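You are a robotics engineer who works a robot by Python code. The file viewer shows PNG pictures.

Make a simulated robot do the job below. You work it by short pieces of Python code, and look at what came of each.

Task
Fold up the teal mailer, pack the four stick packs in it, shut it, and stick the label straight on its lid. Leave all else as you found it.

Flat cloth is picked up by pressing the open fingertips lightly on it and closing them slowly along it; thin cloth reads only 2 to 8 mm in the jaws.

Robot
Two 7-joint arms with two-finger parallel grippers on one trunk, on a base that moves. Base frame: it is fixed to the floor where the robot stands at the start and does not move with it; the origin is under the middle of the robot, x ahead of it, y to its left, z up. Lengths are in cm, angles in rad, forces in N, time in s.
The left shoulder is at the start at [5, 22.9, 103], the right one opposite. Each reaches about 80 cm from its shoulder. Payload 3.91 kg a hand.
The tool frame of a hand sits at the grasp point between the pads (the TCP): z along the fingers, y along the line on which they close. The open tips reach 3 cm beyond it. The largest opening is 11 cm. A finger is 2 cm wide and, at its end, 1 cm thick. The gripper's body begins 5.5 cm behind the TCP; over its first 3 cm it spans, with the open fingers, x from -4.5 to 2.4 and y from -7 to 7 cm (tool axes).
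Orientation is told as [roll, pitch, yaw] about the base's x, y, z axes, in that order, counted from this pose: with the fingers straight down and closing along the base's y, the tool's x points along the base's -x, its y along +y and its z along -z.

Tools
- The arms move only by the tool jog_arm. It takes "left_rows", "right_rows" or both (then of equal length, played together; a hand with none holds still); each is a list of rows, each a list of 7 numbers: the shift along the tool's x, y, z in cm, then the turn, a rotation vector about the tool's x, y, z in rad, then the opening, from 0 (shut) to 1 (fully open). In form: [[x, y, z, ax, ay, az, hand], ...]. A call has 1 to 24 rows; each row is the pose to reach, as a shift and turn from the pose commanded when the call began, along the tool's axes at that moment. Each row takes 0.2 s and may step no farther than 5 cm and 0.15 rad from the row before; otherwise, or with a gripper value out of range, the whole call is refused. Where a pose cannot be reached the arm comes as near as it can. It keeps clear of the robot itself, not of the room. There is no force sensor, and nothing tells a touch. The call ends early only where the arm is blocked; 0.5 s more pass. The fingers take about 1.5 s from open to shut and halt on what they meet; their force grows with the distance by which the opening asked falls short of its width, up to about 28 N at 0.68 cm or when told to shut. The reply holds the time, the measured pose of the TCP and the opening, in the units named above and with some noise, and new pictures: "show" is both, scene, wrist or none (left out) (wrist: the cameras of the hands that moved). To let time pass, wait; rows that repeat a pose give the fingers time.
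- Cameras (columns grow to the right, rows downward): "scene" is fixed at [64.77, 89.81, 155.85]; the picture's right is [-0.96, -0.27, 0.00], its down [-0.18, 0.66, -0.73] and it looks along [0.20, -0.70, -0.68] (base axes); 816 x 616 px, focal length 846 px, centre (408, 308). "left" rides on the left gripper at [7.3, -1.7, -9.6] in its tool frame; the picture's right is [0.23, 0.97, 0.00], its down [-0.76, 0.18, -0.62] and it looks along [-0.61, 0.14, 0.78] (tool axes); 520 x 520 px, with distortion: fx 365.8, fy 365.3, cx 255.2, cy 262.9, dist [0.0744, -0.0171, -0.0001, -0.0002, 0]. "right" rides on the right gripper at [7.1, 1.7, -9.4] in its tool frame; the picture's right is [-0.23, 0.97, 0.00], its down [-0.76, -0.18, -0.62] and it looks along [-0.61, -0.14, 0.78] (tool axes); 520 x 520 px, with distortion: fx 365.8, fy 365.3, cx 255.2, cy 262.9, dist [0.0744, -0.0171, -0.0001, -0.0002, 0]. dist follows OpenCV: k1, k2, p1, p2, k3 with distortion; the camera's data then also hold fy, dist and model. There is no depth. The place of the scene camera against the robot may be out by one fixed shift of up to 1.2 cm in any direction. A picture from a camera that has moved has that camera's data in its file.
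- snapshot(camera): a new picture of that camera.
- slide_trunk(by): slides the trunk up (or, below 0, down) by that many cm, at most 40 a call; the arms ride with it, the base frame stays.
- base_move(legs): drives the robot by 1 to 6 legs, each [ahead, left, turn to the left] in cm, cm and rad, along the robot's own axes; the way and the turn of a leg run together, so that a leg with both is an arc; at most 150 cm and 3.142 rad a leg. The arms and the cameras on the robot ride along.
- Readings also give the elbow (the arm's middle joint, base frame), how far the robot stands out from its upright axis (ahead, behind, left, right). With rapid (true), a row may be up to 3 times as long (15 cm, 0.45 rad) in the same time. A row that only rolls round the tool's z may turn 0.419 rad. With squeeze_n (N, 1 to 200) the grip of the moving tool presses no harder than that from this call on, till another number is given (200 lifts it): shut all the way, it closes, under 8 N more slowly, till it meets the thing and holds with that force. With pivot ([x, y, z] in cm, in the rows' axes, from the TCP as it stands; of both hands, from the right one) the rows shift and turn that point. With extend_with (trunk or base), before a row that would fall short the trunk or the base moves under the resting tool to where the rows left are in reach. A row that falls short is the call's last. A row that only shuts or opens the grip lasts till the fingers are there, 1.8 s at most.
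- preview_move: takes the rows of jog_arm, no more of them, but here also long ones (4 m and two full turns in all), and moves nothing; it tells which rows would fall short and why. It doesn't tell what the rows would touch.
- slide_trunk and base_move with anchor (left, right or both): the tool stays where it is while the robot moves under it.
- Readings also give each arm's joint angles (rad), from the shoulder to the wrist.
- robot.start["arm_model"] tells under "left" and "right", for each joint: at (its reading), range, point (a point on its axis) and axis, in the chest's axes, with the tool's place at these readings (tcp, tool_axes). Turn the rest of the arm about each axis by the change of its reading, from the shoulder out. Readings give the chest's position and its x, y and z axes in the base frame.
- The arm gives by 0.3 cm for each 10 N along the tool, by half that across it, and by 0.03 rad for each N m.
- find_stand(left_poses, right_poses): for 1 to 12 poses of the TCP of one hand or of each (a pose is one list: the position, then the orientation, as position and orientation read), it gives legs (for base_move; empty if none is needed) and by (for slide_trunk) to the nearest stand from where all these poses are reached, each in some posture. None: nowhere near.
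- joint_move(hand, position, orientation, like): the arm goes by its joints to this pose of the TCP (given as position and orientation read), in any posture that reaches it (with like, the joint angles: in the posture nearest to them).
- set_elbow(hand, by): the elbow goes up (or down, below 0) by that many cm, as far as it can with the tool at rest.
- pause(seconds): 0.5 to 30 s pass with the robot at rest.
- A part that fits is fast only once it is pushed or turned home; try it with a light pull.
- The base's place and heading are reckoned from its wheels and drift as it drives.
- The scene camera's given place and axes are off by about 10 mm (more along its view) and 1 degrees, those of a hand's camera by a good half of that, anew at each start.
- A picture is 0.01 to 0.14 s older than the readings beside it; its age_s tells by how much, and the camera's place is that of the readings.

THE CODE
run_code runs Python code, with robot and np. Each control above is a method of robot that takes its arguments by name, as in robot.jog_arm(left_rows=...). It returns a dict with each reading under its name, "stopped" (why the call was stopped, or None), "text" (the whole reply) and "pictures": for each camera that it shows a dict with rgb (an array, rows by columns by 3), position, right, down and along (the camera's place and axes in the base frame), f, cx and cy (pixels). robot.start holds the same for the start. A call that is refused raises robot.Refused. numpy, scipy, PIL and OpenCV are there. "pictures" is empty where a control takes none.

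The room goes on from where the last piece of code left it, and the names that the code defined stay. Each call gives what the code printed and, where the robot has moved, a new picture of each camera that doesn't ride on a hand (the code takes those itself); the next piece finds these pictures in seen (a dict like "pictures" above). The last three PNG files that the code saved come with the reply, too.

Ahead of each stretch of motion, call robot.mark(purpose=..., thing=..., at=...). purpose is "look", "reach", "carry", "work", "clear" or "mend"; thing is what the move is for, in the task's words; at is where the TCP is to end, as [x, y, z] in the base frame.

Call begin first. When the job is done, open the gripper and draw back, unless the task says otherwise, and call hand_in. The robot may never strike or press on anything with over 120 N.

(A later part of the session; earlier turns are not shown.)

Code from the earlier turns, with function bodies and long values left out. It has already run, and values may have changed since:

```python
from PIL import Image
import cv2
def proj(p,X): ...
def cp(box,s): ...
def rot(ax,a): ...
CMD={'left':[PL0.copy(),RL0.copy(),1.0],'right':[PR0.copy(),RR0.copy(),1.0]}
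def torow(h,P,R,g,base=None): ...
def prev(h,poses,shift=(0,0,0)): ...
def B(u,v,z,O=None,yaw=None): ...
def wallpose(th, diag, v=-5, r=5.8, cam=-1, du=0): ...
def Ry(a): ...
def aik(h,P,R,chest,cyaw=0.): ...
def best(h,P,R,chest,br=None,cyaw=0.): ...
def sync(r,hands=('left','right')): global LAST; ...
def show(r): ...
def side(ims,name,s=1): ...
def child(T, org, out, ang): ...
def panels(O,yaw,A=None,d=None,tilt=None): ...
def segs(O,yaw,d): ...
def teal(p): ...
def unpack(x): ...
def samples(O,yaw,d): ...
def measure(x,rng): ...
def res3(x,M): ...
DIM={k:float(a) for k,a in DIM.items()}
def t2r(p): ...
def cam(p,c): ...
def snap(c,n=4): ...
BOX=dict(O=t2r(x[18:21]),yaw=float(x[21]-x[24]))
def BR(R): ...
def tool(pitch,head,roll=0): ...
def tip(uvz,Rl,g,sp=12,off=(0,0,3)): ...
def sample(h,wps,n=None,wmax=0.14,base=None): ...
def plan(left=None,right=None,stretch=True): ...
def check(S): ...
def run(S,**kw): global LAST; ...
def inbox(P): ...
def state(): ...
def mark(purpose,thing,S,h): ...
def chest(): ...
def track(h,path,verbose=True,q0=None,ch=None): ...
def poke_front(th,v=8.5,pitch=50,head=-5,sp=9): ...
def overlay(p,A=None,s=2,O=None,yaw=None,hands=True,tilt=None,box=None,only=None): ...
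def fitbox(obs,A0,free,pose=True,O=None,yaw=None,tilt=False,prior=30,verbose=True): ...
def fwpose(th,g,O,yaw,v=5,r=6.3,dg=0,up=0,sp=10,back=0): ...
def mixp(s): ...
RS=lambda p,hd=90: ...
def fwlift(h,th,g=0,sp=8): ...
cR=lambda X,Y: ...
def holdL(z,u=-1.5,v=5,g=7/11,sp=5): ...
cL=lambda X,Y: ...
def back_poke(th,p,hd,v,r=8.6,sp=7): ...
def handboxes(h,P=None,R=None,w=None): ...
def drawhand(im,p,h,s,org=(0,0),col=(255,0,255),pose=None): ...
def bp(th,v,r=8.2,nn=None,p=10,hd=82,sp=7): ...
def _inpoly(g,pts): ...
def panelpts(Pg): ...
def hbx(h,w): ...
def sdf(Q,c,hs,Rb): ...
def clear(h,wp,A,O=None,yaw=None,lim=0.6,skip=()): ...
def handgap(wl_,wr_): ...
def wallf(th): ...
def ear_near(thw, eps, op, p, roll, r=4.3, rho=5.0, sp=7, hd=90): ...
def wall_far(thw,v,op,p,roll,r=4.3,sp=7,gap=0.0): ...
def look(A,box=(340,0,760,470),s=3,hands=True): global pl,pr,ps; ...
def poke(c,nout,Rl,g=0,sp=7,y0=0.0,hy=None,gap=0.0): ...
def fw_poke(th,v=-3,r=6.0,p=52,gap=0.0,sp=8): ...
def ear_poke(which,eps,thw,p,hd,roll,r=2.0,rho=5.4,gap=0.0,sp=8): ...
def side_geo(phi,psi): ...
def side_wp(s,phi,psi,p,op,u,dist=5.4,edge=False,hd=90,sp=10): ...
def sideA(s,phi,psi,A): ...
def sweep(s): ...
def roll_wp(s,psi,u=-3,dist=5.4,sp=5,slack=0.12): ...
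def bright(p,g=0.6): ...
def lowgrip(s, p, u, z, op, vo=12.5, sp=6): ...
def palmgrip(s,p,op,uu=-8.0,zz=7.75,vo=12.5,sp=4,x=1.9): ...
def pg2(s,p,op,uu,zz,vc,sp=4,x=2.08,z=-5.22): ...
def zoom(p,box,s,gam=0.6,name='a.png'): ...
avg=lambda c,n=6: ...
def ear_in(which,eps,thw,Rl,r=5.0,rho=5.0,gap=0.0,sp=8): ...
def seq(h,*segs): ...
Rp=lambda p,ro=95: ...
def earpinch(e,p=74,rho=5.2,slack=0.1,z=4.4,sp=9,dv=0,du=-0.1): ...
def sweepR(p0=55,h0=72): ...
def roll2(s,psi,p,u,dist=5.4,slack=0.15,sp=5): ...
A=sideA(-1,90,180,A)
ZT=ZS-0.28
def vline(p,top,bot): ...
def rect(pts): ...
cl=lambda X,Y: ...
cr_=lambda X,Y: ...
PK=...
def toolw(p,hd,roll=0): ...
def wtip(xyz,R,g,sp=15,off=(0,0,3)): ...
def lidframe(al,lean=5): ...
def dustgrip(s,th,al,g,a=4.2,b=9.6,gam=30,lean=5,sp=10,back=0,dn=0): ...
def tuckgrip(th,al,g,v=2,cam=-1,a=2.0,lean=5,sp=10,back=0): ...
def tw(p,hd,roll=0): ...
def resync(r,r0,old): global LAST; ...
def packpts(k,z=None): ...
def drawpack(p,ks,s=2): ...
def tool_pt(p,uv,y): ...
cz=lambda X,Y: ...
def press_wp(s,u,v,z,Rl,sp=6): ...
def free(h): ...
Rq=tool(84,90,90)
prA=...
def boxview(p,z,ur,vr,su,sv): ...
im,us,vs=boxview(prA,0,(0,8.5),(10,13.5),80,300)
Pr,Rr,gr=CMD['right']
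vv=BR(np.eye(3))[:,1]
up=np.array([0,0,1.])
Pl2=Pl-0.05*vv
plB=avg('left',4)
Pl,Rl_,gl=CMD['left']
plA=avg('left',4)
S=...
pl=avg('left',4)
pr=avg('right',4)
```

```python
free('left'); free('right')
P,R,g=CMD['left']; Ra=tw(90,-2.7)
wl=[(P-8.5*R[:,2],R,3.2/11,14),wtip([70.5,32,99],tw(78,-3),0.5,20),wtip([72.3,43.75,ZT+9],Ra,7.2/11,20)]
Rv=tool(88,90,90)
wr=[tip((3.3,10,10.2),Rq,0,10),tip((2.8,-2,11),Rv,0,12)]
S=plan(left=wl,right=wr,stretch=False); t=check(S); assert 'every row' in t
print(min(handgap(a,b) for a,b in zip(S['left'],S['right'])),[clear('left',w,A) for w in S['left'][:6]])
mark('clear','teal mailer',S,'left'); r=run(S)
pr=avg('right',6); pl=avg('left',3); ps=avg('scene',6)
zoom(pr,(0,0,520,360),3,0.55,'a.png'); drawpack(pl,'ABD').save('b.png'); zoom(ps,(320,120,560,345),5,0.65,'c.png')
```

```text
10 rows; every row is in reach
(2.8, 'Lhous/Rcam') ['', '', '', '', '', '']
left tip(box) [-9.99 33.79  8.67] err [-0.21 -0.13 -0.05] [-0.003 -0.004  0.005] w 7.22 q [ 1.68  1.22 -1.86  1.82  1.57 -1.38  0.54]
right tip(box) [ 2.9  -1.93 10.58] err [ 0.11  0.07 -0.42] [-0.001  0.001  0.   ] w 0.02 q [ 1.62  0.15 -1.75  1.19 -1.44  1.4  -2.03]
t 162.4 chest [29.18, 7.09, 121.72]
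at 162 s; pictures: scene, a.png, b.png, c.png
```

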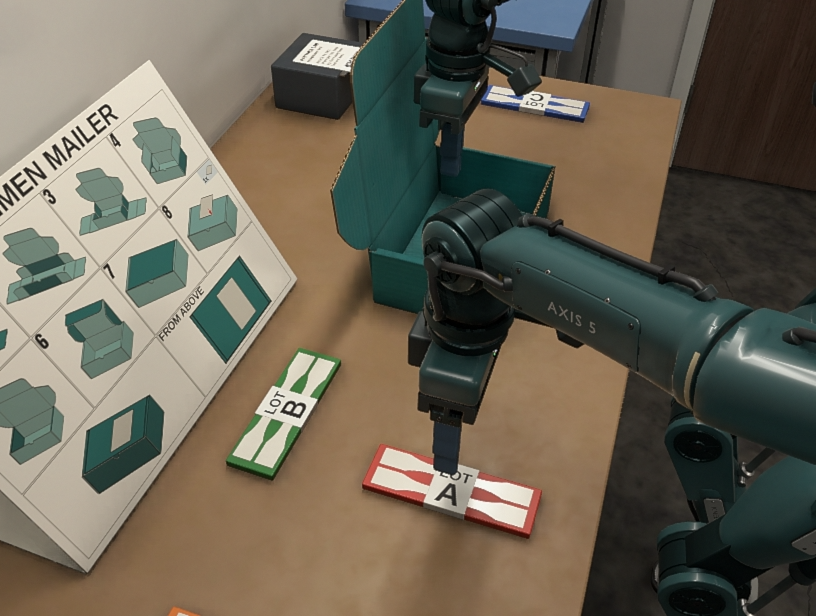

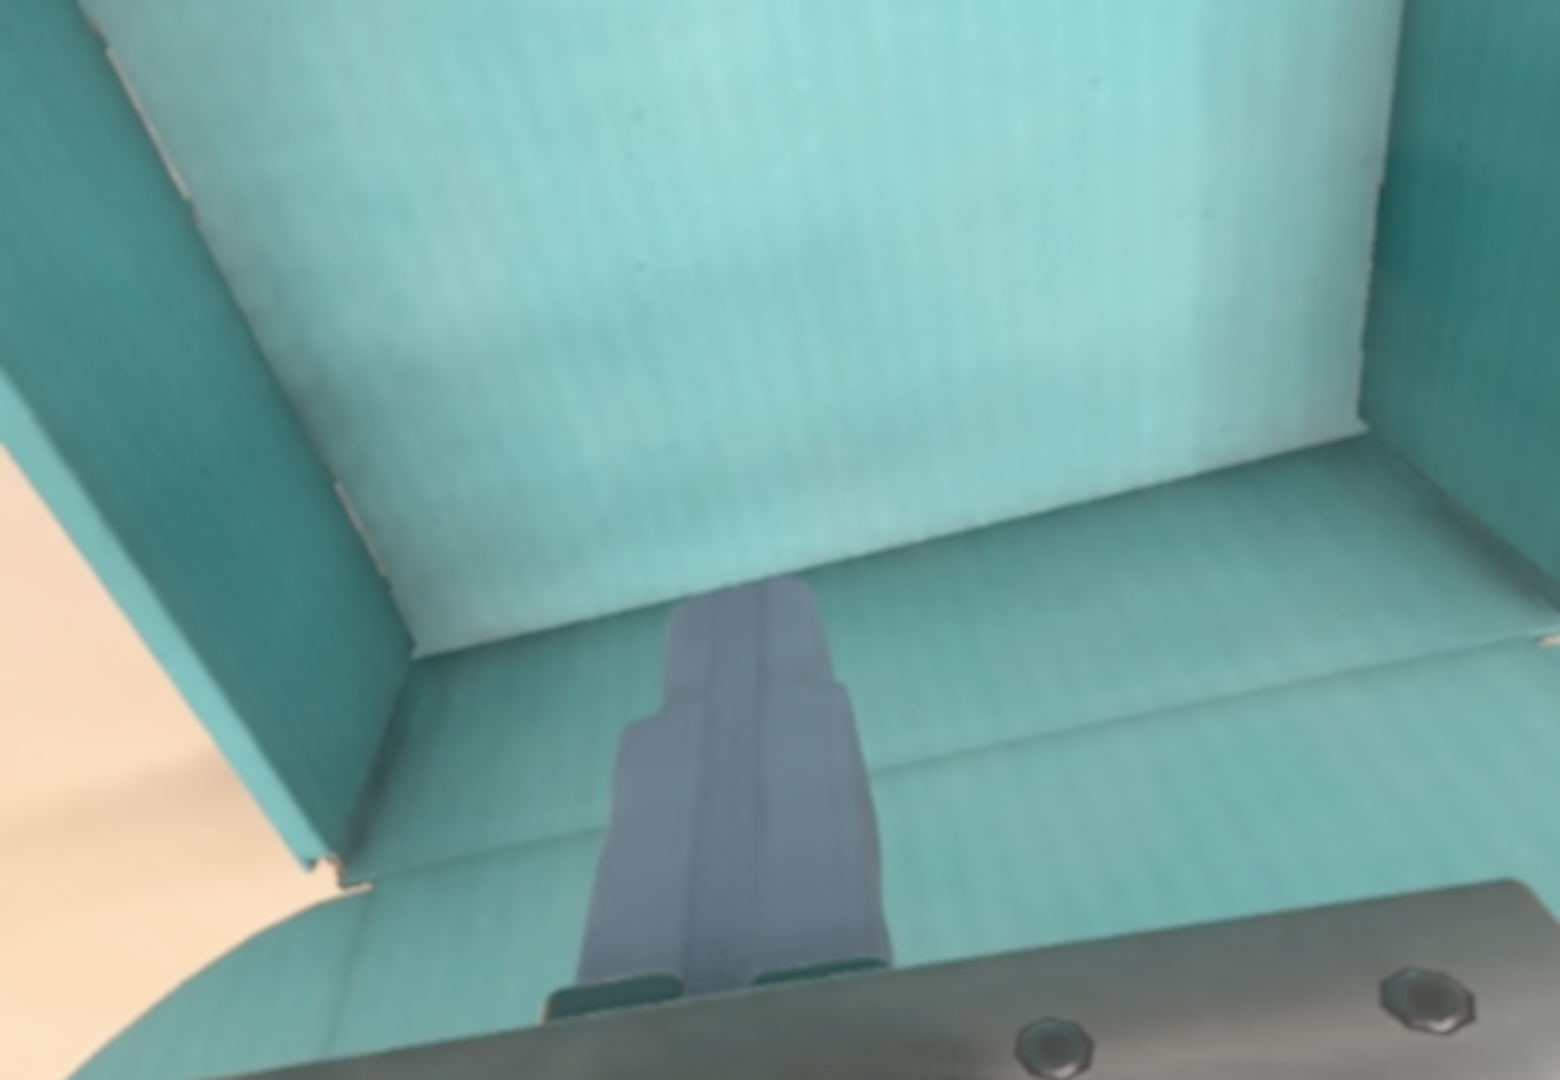

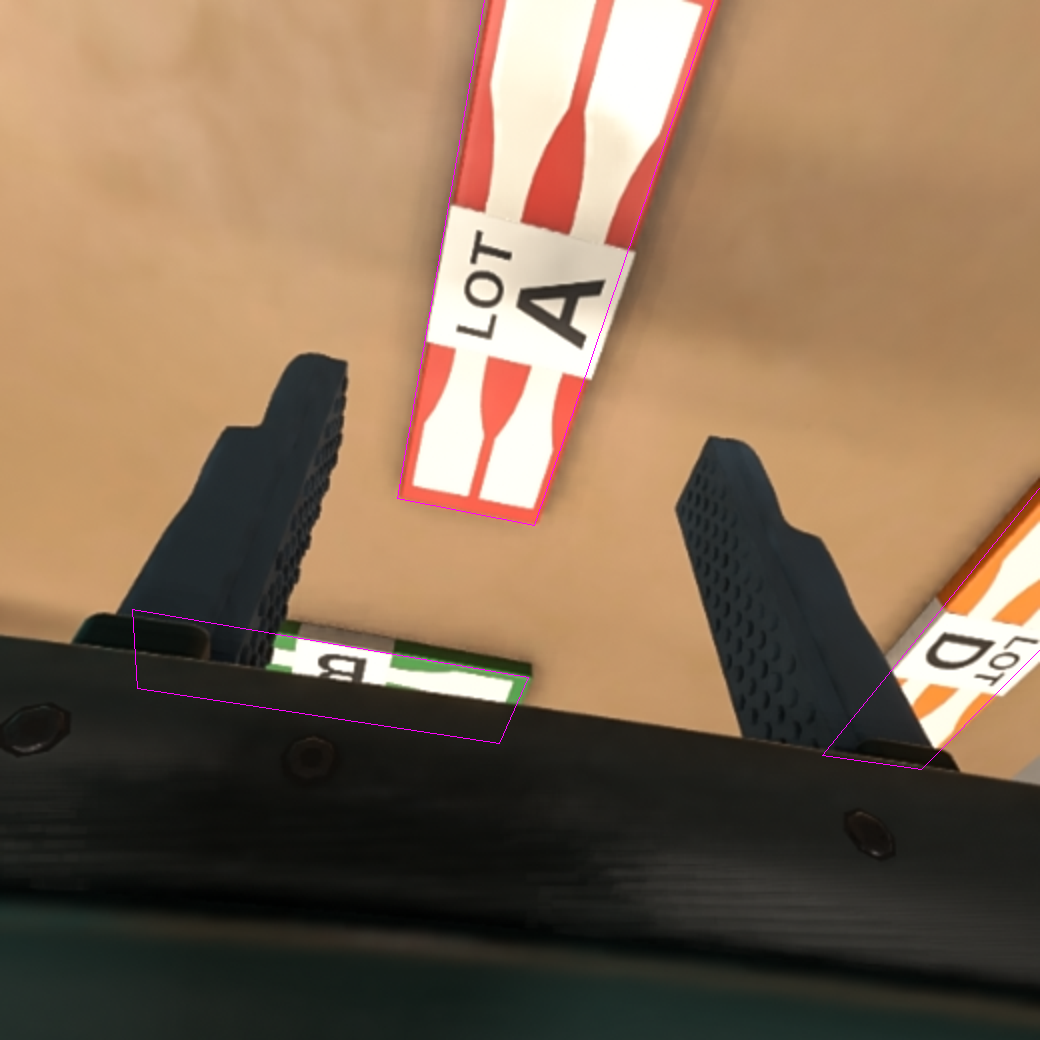

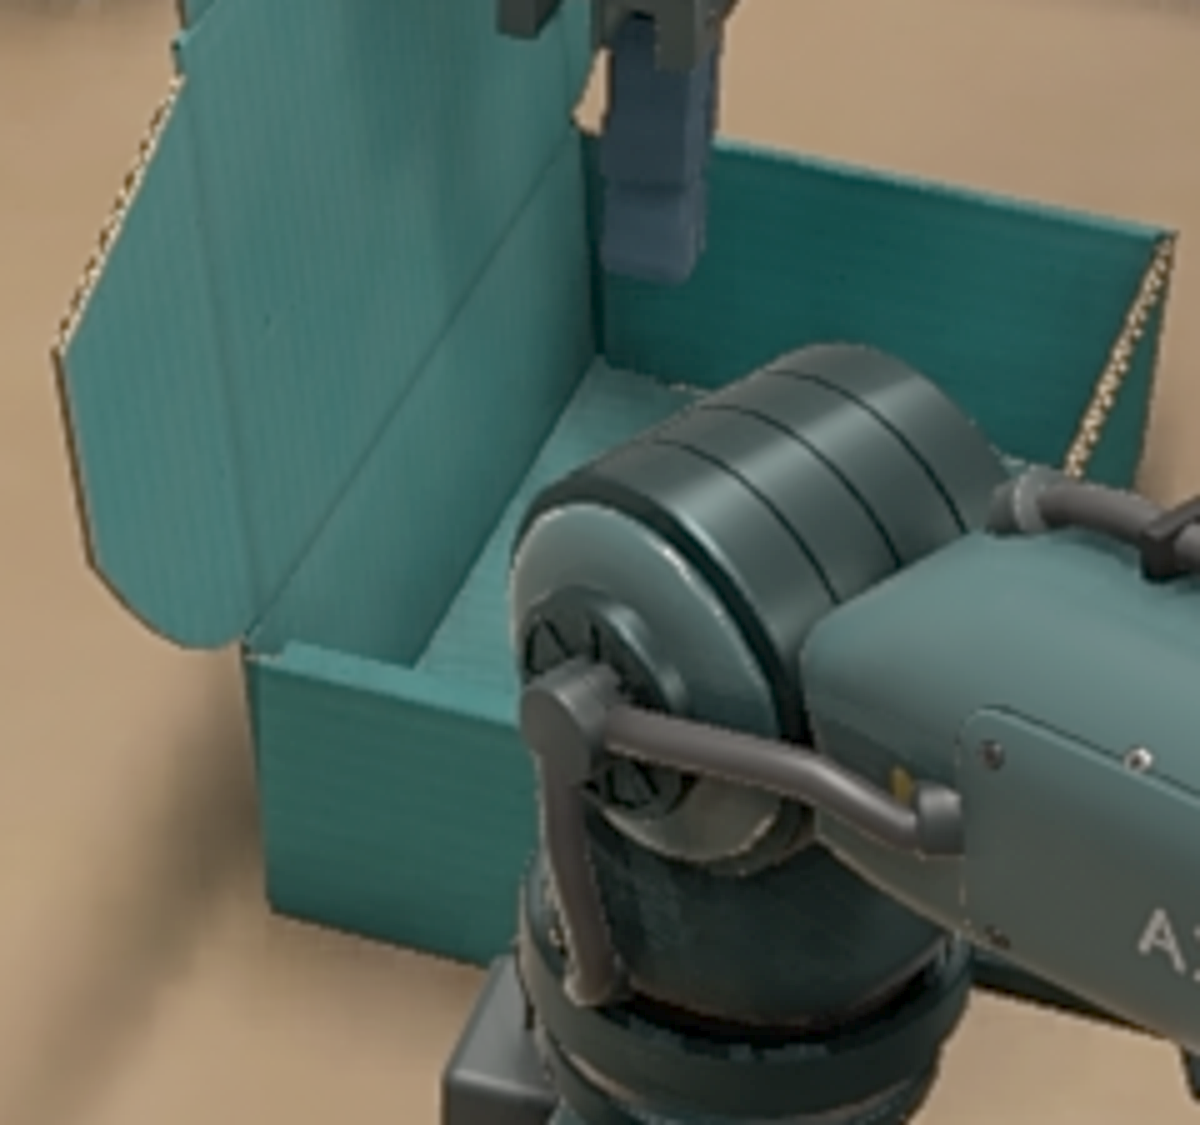

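```python
c3=cp((0,0),3); c5=cp((320,120),5)
obs=[(pr,'fl',(7.56,-11.6),c3(412,655)),(pr,'fl',(7.56,11.6),c3(1366,430)),(pr,'fl',(-2.5,-11.23),c3(200,218)),(pr,'fl',(2.5,-11.23),c3(328,468)),(pr,'fl',(5.7,-11.23),c3(390,585)),
(pr,'oR',(7.8,7.37,0.0),c3(308,868)),(pr,'Bk',[(7.78,-8),(7.78,8)],c3(600,830)),(pr,'Bk',[(7.78,-8),(7.78,8)],c3(1400,665)),
(ps,'fl',(7.8,12.2,-0.2),c5(272,908)),(ps,'F',(7.6,11.85,-0.14),c5(1170,235))]
o,y,A1,tl=fitbox(obs,A,['Bk','F']); BOX['O']=o.copy(); BOX['yaw']=y; A.update(Bk=A1['Bk'],F=A1['F'])
free('left'); free('right')
Rr_=tool(92,90,90)
wr=[tip((1.5,-11.45,9.3),Rr_,0,12),tip((1.5,-11.45,8.2),Rr_,0,5),tip((1.5,-11.45,6.6),Rr_,0,3)]
wl=[wtip([72.3,43.85,ZT+2.5],Ra,7.0/11,12),wtip([72.3,43.85,ZT+0.17],Ra,6.6/11,6)]
S=plan(left=wl,right=wr,stretch=False); t=check(S); assert 'every row' in t
mark('work','teal mailer: right inner wall',S,'right'); r=run(S)
print('left tip above table',r['left_position'][2]-3-ZT)
pl=avg('left',3); ps=avg('scene',8); drawpack(pl,'A').save('b.png'); zoom(ps,(420,130,570,230),8,0.55,'c.png')
```

```text
O [79.14  9.02 86.24] yaw -0.069 {'Bk': 87.3, 'F': 91.8} tilt [0. 0.] res [1.5 3.3 1.4 0.6 2.6 3.5 0.3 0.3 2.4 1.7]
8 rows; every row is in reach
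left tip(box) [-9.14 34.44 -0.1 ] err [0.08 0.15 0.01] [-0.    -0.001 -0.005] w 6.62 q [ 1.49  1.15 -1.9   1.7   1.48 -1.18  0.53]
right tip(box) [  1.49 -11.35   7.75] err [-0.01  0.08  1.15] [ 0.005 -0.002  0.003] w 0.02 q [ 1.61  0.4  -1.81  1.46 -1.52  1.38 -2.03]
t 164.9 chest [29.15, 7.06, 121.62]
left tip above table 0.180182926214286
at 165 s; pictures: scene, b.png, c.png
```

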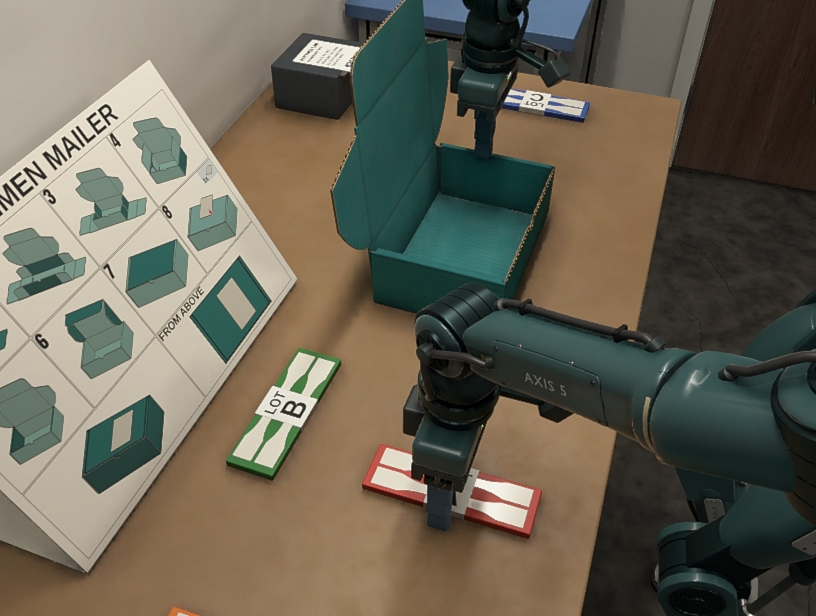

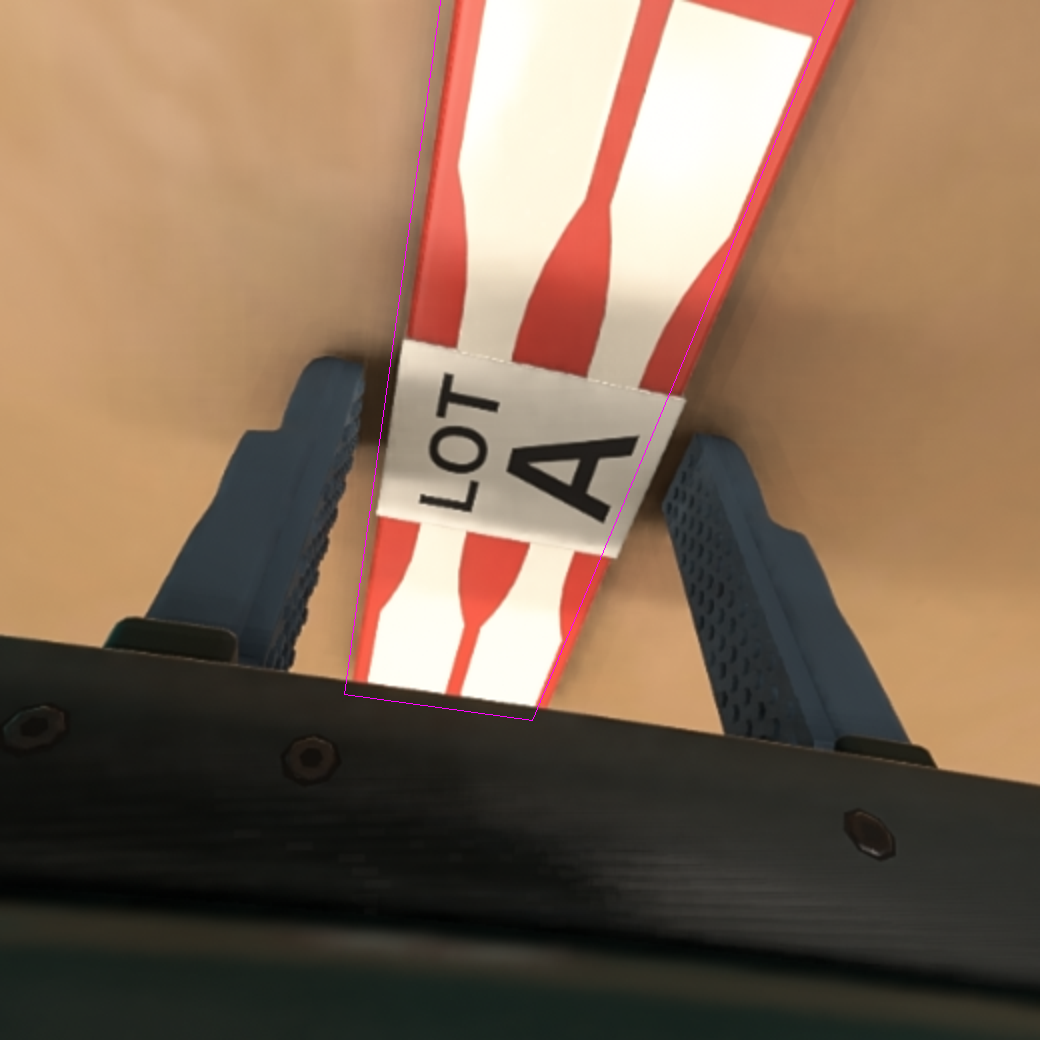

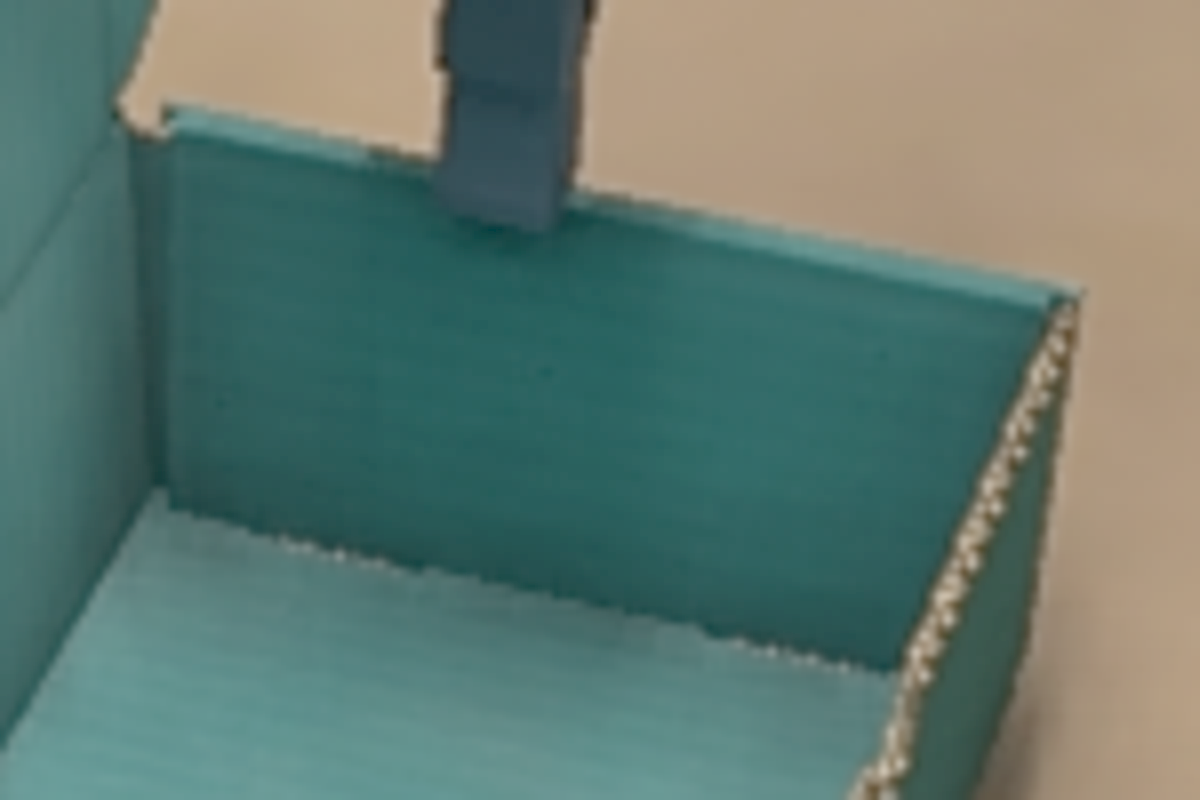

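```python
import inspect
print(state())
print(A)
print(PK)
```

```text
left tip(box) [-9.14 34.44 -0.1 ] err [0.08 0.15 0.01] [-0.    -0.001 -0.005] w 6.62 q [ 1.49  1.15 -1.9   1.7   1.48 -1.18  0.53]
right tip(box) [  1.49 -11.35   7.75] err [-0.01  0.08  1.15] [ 0.005 -0.002  0.003] w 0.02 q [ 1.61  0.4  -1.81  1.46 -1.52  1.38 -2.03]
t 164.9 chest [29.15, 7.06, 121.62]
None
{'F': np.float64(91.80445823012573), 'Bk': np.float64(87.33432673995551), 'eFL': 90, 'eBL': 90, 'eBR': 90, 'eFR': 90, 'oL': 90, 'sL': 90.0, 'iL': 90.0, 'oR': 90, 'sR': 90.0, 'iR': 90.0}
{'A': (array([72.3 , 43.75]), -2.7), 'B': (array([91.2 , 39.05]), 86.0), 'C': (array([ 77.3, -30.8]), -2.5), 'D': (array([83.8, 65.2]), 0.0)}
at 165 s; pictures: none, as the robot has not moved
```

```python
ps,pl,pr=snap('scene'),snap('left'),snap('right')
Image.fromarray(ps['rgb']).resize((1632,1232),Image.BICUBIC).save('a.png')
side([Image.fromarray(pl['rgb']),Image.fromarray(pr['rgb'])],'b.png',1.5)
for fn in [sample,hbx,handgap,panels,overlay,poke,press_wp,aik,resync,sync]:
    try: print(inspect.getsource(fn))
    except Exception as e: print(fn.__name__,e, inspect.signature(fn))
print(DIM)
```

```text
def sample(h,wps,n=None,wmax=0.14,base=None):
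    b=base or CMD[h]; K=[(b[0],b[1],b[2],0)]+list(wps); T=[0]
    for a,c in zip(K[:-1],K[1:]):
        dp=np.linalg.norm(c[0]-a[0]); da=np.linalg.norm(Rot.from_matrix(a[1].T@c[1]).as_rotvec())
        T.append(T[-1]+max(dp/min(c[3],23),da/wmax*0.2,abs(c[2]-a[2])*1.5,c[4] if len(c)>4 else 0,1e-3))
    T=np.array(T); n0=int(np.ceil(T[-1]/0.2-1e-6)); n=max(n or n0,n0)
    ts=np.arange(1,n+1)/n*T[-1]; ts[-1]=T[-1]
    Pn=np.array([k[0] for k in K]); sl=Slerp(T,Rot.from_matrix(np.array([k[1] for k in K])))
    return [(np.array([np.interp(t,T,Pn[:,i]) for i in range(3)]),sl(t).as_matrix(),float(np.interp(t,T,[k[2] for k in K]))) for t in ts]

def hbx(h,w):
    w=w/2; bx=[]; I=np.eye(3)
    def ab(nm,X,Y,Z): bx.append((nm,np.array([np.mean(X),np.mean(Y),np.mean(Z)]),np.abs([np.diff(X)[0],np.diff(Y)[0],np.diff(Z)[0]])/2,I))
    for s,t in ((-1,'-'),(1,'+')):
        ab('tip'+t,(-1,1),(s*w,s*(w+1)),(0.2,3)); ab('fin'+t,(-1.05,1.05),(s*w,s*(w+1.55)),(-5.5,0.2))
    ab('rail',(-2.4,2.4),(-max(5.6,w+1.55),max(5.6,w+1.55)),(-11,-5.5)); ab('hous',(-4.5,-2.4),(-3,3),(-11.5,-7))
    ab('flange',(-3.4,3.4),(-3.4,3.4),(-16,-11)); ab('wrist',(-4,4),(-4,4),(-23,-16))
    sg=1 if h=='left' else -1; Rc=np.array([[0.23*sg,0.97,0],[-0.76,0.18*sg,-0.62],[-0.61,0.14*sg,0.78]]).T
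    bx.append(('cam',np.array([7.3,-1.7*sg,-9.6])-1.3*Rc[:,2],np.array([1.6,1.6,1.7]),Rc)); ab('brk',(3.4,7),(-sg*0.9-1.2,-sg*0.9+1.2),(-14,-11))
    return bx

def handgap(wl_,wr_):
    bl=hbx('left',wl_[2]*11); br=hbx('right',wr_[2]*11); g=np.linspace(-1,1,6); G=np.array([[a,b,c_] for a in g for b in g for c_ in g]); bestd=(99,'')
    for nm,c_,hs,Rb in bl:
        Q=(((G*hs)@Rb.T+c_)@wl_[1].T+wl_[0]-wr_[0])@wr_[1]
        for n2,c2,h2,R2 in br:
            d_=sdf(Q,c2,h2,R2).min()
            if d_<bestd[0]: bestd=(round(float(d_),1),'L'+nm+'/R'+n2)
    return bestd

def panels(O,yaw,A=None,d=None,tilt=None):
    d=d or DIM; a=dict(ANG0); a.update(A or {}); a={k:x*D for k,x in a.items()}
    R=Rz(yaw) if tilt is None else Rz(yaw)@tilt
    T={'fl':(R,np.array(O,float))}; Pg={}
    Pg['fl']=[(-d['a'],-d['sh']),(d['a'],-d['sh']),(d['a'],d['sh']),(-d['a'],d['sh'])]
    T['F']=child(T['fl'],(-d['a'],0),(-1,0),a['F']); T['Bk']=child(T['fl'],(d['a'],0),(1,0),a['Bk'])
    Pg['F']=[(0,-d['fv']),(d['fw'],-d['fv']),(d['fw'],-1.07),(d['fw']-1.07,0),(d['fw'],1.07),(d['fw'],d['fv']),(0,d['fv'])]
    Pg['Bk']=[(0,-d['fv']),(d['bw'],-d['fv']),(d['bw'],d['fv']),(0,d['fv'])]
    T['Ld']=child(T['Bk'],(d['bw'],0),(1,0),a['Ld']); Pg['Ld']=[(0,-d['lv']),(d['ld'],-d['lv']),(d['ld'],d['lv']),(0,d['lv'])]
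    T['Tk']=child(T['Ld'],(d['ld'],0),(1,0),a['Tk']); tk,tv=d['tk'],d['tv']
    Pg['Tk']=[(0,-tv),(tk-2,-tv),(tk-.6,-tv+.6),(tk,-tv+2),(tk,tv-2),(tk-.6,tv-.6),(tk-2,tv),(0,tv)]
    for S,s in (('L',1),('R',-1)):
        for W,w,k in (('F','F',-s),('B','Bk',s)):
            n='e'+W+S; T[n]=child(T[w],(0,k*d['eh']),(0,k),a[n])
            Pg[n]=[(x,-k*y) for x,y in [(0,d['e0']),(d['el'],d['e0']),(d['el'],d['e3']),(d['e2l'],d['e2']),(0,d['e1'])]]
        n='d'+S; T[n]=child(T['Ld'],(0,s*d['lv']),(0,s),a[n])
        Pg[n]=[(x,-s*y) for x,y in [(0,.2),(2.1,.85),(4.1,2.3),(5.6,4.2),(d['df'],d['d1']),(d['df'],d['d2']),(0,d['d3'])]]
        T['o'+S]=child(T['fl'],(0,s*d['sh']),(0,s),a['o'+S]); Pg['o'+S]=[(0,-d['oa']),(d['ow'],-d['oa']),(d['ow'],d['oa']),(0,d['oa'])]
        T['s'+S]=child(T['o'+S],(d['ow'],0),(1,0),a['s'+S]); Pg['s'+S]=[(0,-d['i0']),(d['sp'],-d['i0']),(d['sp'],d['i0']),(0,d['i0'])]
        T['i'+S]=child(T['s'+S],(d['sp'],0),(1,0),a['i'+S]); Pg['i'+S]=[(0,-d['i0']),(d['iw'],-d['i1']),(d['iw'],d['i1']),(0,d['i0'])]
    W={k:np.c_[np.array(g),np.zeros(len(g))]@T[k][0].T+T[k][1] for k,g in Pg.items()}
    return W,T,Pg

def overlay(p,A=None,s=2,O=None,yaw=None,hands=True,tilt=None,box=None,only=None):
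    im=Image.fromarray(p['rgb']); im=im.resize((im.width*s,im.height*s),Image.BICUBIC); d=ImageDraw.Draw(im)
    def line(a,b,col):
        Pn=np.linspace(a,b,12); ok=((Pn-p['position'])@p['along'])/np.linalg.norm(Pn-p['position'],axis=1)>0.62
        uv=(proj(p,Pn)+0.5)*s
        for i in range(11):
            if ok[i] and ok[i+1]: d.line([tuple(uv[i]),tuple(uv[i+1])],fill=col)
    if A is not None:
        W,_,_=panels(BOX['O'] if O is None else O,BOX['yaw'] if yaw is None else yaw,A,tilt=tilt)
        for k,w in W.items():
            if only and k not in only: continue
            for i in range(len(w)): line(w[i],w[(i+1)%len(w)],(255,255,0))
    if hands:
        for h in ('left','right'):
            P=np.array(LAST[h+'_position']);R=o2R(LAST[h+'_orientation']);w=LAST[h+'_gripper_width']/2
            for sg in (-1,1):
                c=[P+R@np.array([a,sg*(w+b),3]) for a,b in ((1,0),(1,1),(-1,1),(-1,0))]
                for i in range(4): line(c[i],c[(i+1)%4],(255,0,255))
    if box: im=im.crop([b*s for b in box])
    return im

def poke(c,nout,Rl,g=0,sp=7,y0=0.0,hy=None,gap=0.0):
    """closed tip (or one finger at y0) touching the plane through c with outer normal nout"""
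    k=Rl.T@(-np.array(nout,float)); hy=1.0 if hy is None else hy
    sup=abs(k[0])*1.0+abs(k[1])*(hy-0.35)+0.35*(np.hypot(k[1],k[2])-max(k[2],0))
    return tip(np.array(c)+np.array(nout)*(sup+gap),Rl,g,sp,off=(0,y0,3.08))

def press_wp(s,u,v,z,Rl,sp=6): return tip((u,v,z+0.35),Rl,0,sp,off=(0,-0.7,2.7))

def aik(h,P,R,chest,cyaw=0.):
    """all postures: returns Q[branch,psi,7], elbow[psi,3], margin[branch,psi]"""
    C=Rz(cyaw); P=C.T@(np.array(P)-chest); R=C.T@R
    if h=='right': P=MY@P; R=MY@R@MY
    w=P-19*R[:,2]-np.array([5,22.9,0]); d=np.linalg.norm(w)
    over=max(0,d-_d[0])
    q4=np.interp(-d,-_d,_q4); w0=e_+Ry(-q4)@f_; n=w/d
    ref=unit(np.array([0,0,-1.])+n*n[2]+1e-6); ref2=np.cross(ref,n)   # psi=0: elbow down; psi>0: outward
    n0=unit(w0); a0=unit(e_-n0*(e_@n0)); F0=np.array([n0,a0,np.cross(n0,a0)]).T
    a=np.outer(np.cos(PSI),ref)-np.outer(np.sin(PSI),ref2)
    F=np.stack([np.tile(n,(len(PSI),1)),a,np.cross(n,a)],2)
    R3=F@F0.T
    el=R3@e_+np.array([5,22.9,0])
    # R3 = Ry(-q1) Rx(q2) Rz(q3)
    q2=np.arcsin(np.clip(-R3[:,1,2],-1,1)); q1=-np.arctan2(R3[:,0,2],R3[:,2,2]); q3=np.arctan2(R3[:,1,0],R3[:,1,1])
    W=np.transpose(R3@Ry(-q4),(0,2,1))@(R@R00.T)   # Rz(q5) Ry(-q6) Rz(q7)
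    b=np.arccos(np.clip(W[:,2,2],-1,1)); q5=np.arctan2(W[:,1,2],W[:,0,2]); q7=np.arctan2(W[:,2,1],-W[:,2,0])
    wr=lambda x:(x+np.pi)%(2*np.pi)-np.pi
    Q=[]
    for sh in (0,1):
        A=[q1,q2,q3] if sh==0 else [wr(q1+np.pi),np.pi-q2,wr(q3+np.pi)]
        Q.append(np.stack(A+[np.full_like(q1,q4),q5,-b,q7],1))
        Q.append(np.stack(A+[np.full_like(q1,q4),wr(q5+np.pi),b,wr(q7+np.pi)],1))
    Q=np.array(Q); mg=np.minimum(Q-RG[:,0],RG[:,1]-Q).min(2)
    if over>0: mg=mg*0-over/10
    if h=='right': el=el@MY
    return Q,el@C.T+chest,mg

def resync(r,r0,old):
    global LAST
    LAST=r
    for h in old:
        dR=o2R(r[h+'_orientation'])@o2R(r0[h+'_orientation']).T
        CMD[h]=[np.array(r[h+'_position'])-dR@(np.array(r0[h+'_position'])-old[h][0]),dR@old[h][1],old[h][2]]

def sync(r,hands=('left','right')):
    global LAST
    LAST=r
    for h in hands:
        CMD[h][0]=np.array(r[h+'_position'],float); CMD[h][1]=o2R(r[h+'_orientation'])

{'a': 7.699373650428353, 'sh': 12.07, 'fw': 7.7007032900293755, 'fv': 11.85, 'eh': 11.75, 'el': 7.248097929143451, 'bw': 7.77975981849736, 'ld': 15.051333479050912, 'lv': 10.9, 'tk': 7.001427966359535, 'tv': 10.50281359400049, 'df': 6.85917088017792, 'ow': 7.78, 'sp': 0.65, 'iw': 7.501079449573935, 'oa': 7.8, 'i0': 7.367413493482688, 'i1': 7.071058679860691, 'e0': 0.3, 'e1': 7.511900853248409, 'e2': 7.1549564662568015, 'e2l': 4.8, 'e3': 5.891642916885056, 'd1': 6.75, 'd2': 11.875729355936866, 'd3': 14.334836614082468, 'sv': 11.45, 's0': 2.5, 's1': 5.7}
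at 165 s; pictures: a.png, b.png
```

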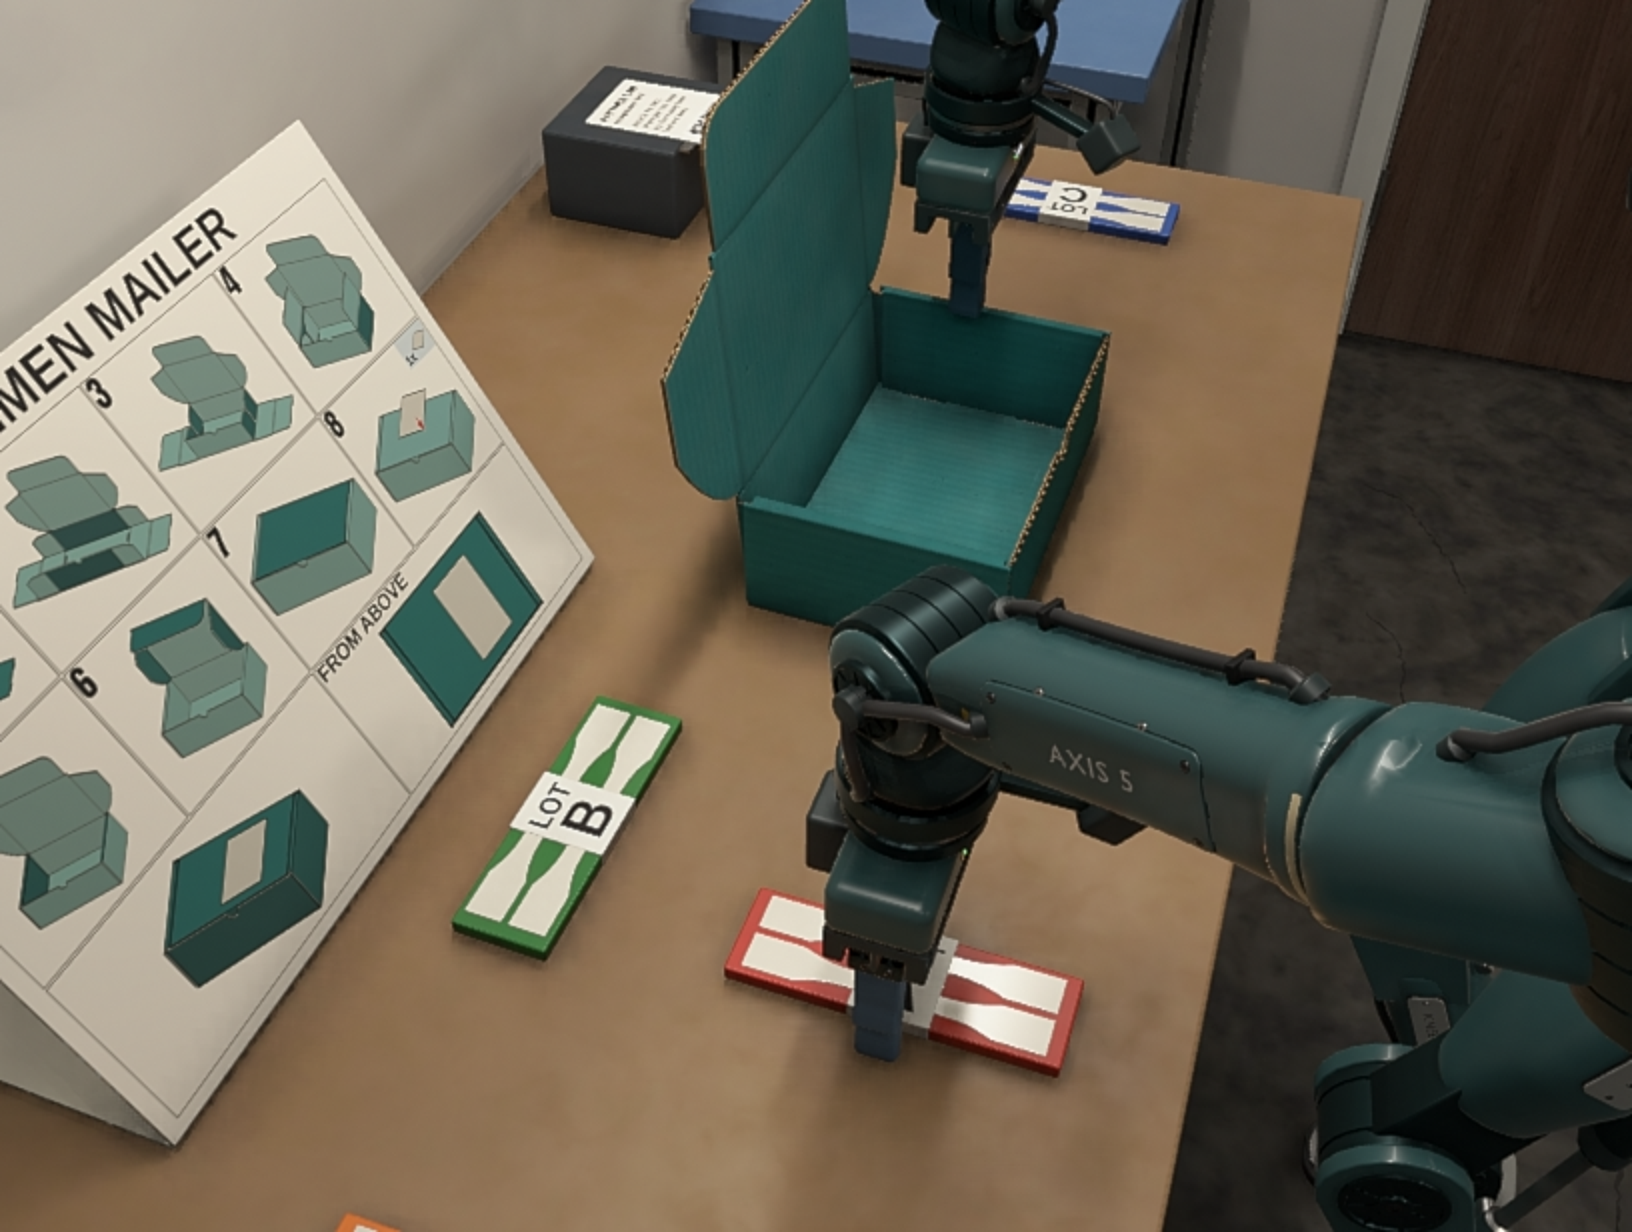

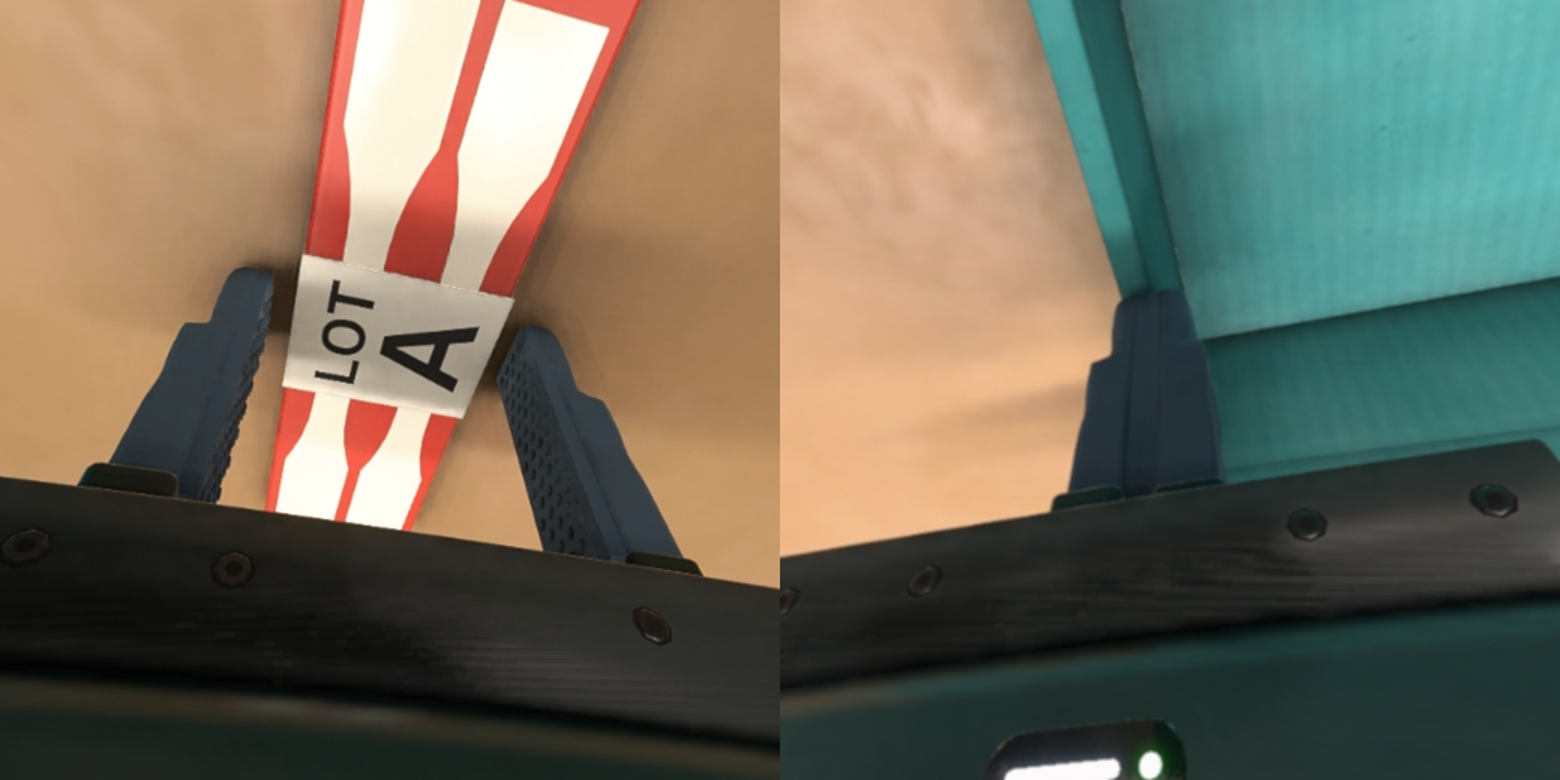

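```python
Rr=tool(92,90,90)
S=plan(right=[tip((1.3,-11.2,8.4),Rr,0,4),tip((1.0,-11.0,11.5),tool(90,90,90),0.1,10)])
t=check(S); assert 'every row' in t
mark('clear','teal mailer',S,'right'); run(S)
ps,pr=avg('scene',6),avg('right',4)
zoom(ps,(400,120,580,300),6,0.6,'a.png'); zoom(pr,(0,0,520,520),2,0.7,'b.png')
```

```text
4 rows; every row is in reach
left tip(box) [-8.95 34.3  -0.16] err [ 0.27  0.   -0.05] [ 0.     0.001 -0.005] w 6.62 q [ 1.49  1.15 -1.9   1.71  1.48 -1.18  0.53]
right tip(box) [  0.98 -10.84  11.82] err [-0.01  0.16  0.32] [ 0.002 -0.002  0.002] w 1.1 q [ 1.67  0.43 -1.76  1.51 -1.47  1.43 -2.01]
t 166.3 chest [29.14, 6.82, 121.52]
at 166 s; pictures: scene, a.png, b.png
```

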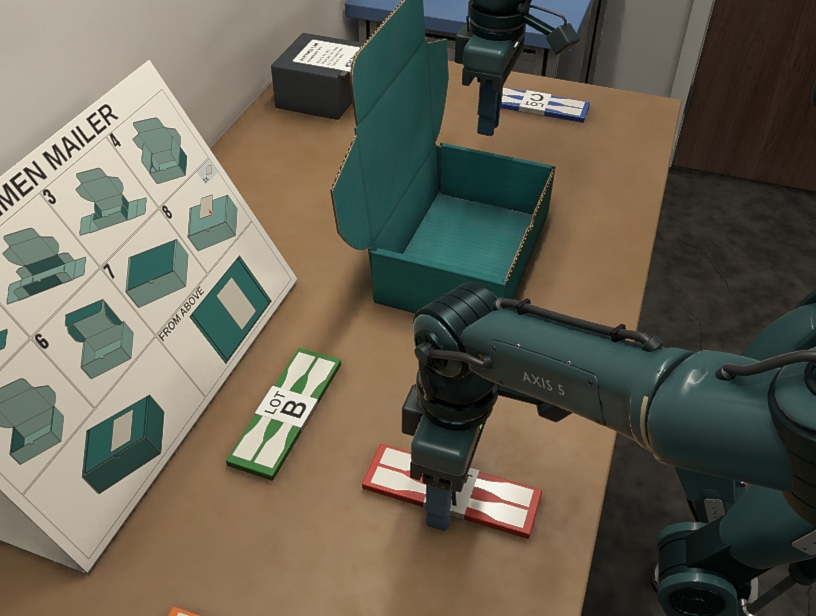

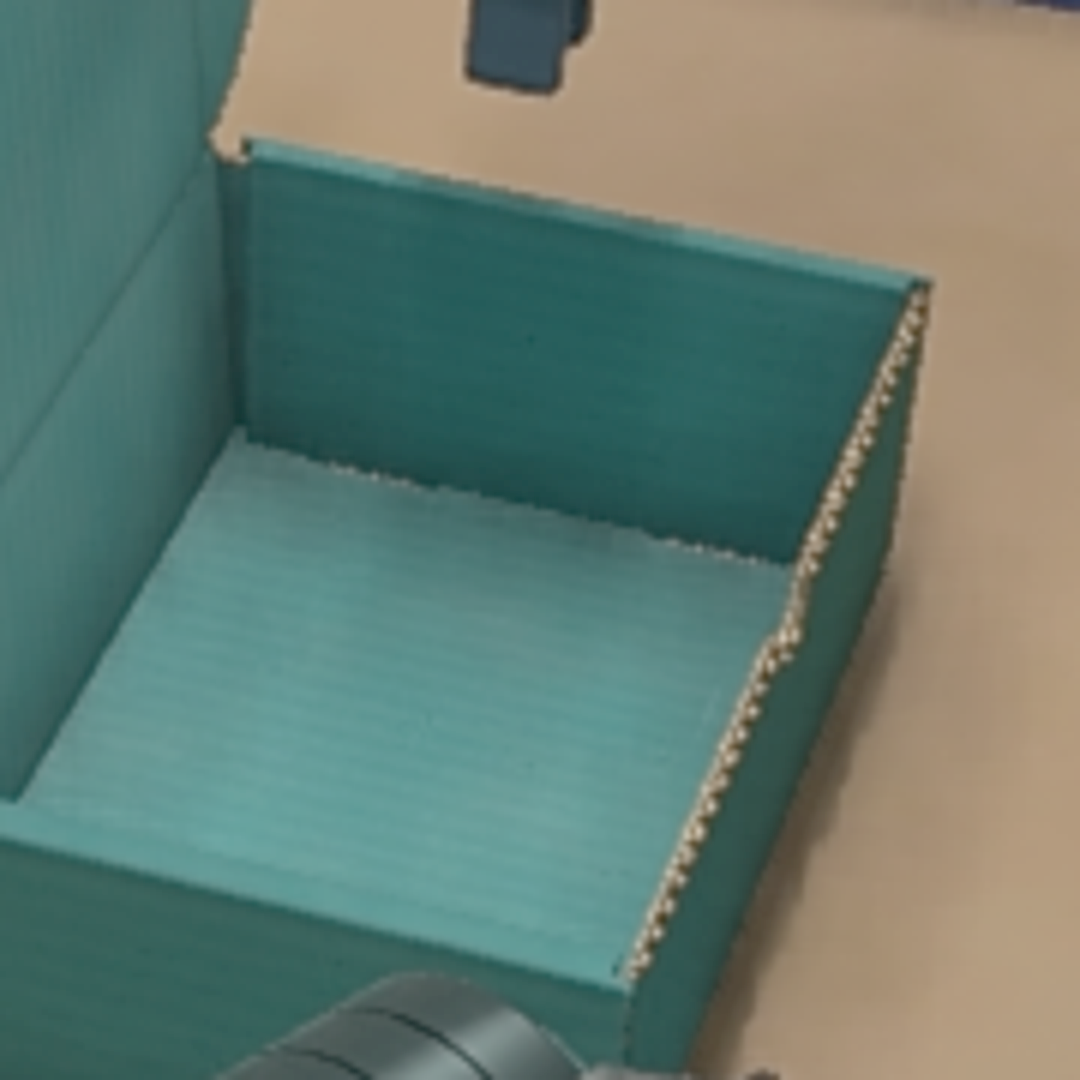

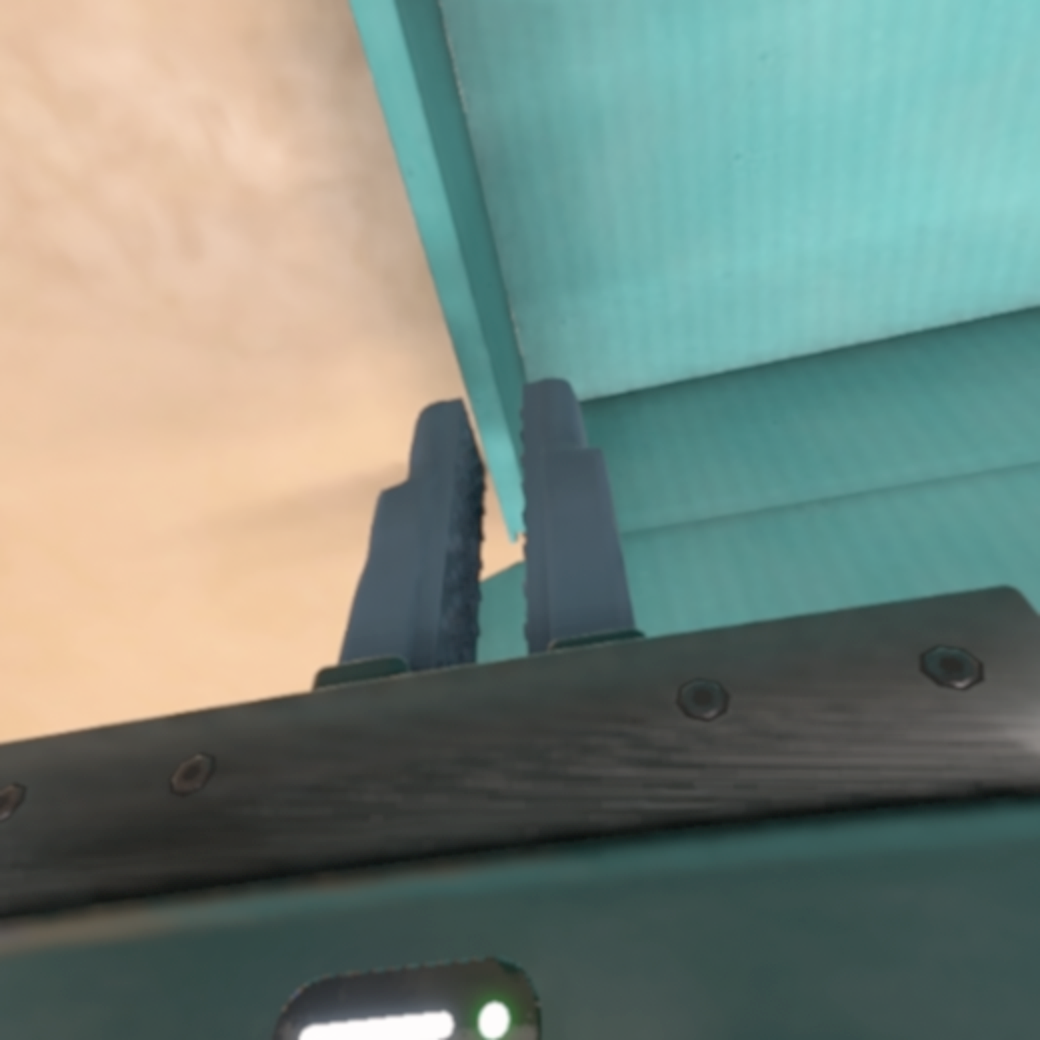

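```python
free('right'); free('left')
PK['C']=(np.array([77.0,-30.65]),-2.5)
GO=6.8/11; GC=4.0/11
Pl,Rl_,_=CMD['left']
tipA=Pl+3*Rl_[:,2]; print('tipA',tipA, 'above table',tipA[2]-ZT)
RplL=tool(90,90,0); US=0.7
Rc=tw(90,-2.5)
# close on A first
S=plan(left=[(Pl,Rl_,GC,5,0.8)])
t=check(S); mark('reach','stick pack A',S,'left'); r=run(S)
print(r['left_gripper_width'])
free('left')
Pl,Rl_,_=CMD['left']; tipA=Pl+3*Rl_[:,2]; hA=tipA[2]-ZT; print('hA',hA)
wl=[wtip(tipA+[0,0,2.0],Rl_,GC,8), tip((-7.0,28,9.0),tool(90,25,0),GC,18), tip((-3.0,17,12),tool(90,70,0),GC,20), tip((0.2,4,12),RplL,GC,20), tip((US,0,10.5),RplL,GC,12)]
wr=[tip((0.5,-16,12),tool(90,0,0),0.3,18), wtip([77.0,-29.5,ZT+8],Rc,GO,18), wtip([77.0,-30.65,ZT+4.5],Rc,GO,10)]
S=plan(left=wl,right=wr); t=check(S)
track('left',S['left']); track('right',S['right'])
A.update(Ld=0,Tk=0,dL=0,dR=0)
for h in S:
    for i,w in enumerate(S[h]):
        c=clear(h,w,A,lim=1.0)
        if c: print(h,i,c)
print(min(handgap(a,b) for a,b in zip(S['left'],S['right'])))
```

```text
tipA [72.567 43.85  86.08 ] above table 0.12018442621415204
4 rows; every row is in reach
left tip(box) [-9.19 34.44 -0.11] err [-0.23  0.16  0.05] [-0.002  0.     0.   ] w 5.11 q [ 1.49  1.15 -1.9   1.71  1.48 -1.18  0.52]
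right tip(box) [  0.97 -10.83  11.8 ] err [-0.01  0.01 -0.02] [-0.001  0.001 -0.001] w 1.1 q [ 1.67  0.43 -1.76  1.51 -1.47  1.43 -2.01]
t 168.6 chest [29.13, 6.83, 121.52]
5.11
hA 0.17019042620916025
15 rows; every row is in reach
left min margin 0.40 at row 15/15 [ 1.69  0.2  -1.84  1.34  1.74 -1.36  2.6 ] max step 0.19 end [ 1.69  0.2  -1.84  1.34  1.74 -1.36  2.6 ] psi 1.8
right min margin 0.39 at row 15/15 [ 1.52  1.08 -1.79  1.56 -1.59  1.31 -2.61] max step 0.06 end [ 1.52  1.08 -1.79  1.56 -1.59  1.31 -2.61] psi 1.7
(24.2, 'Lcam/Rrail')
at 169 s; pictures: scene
```

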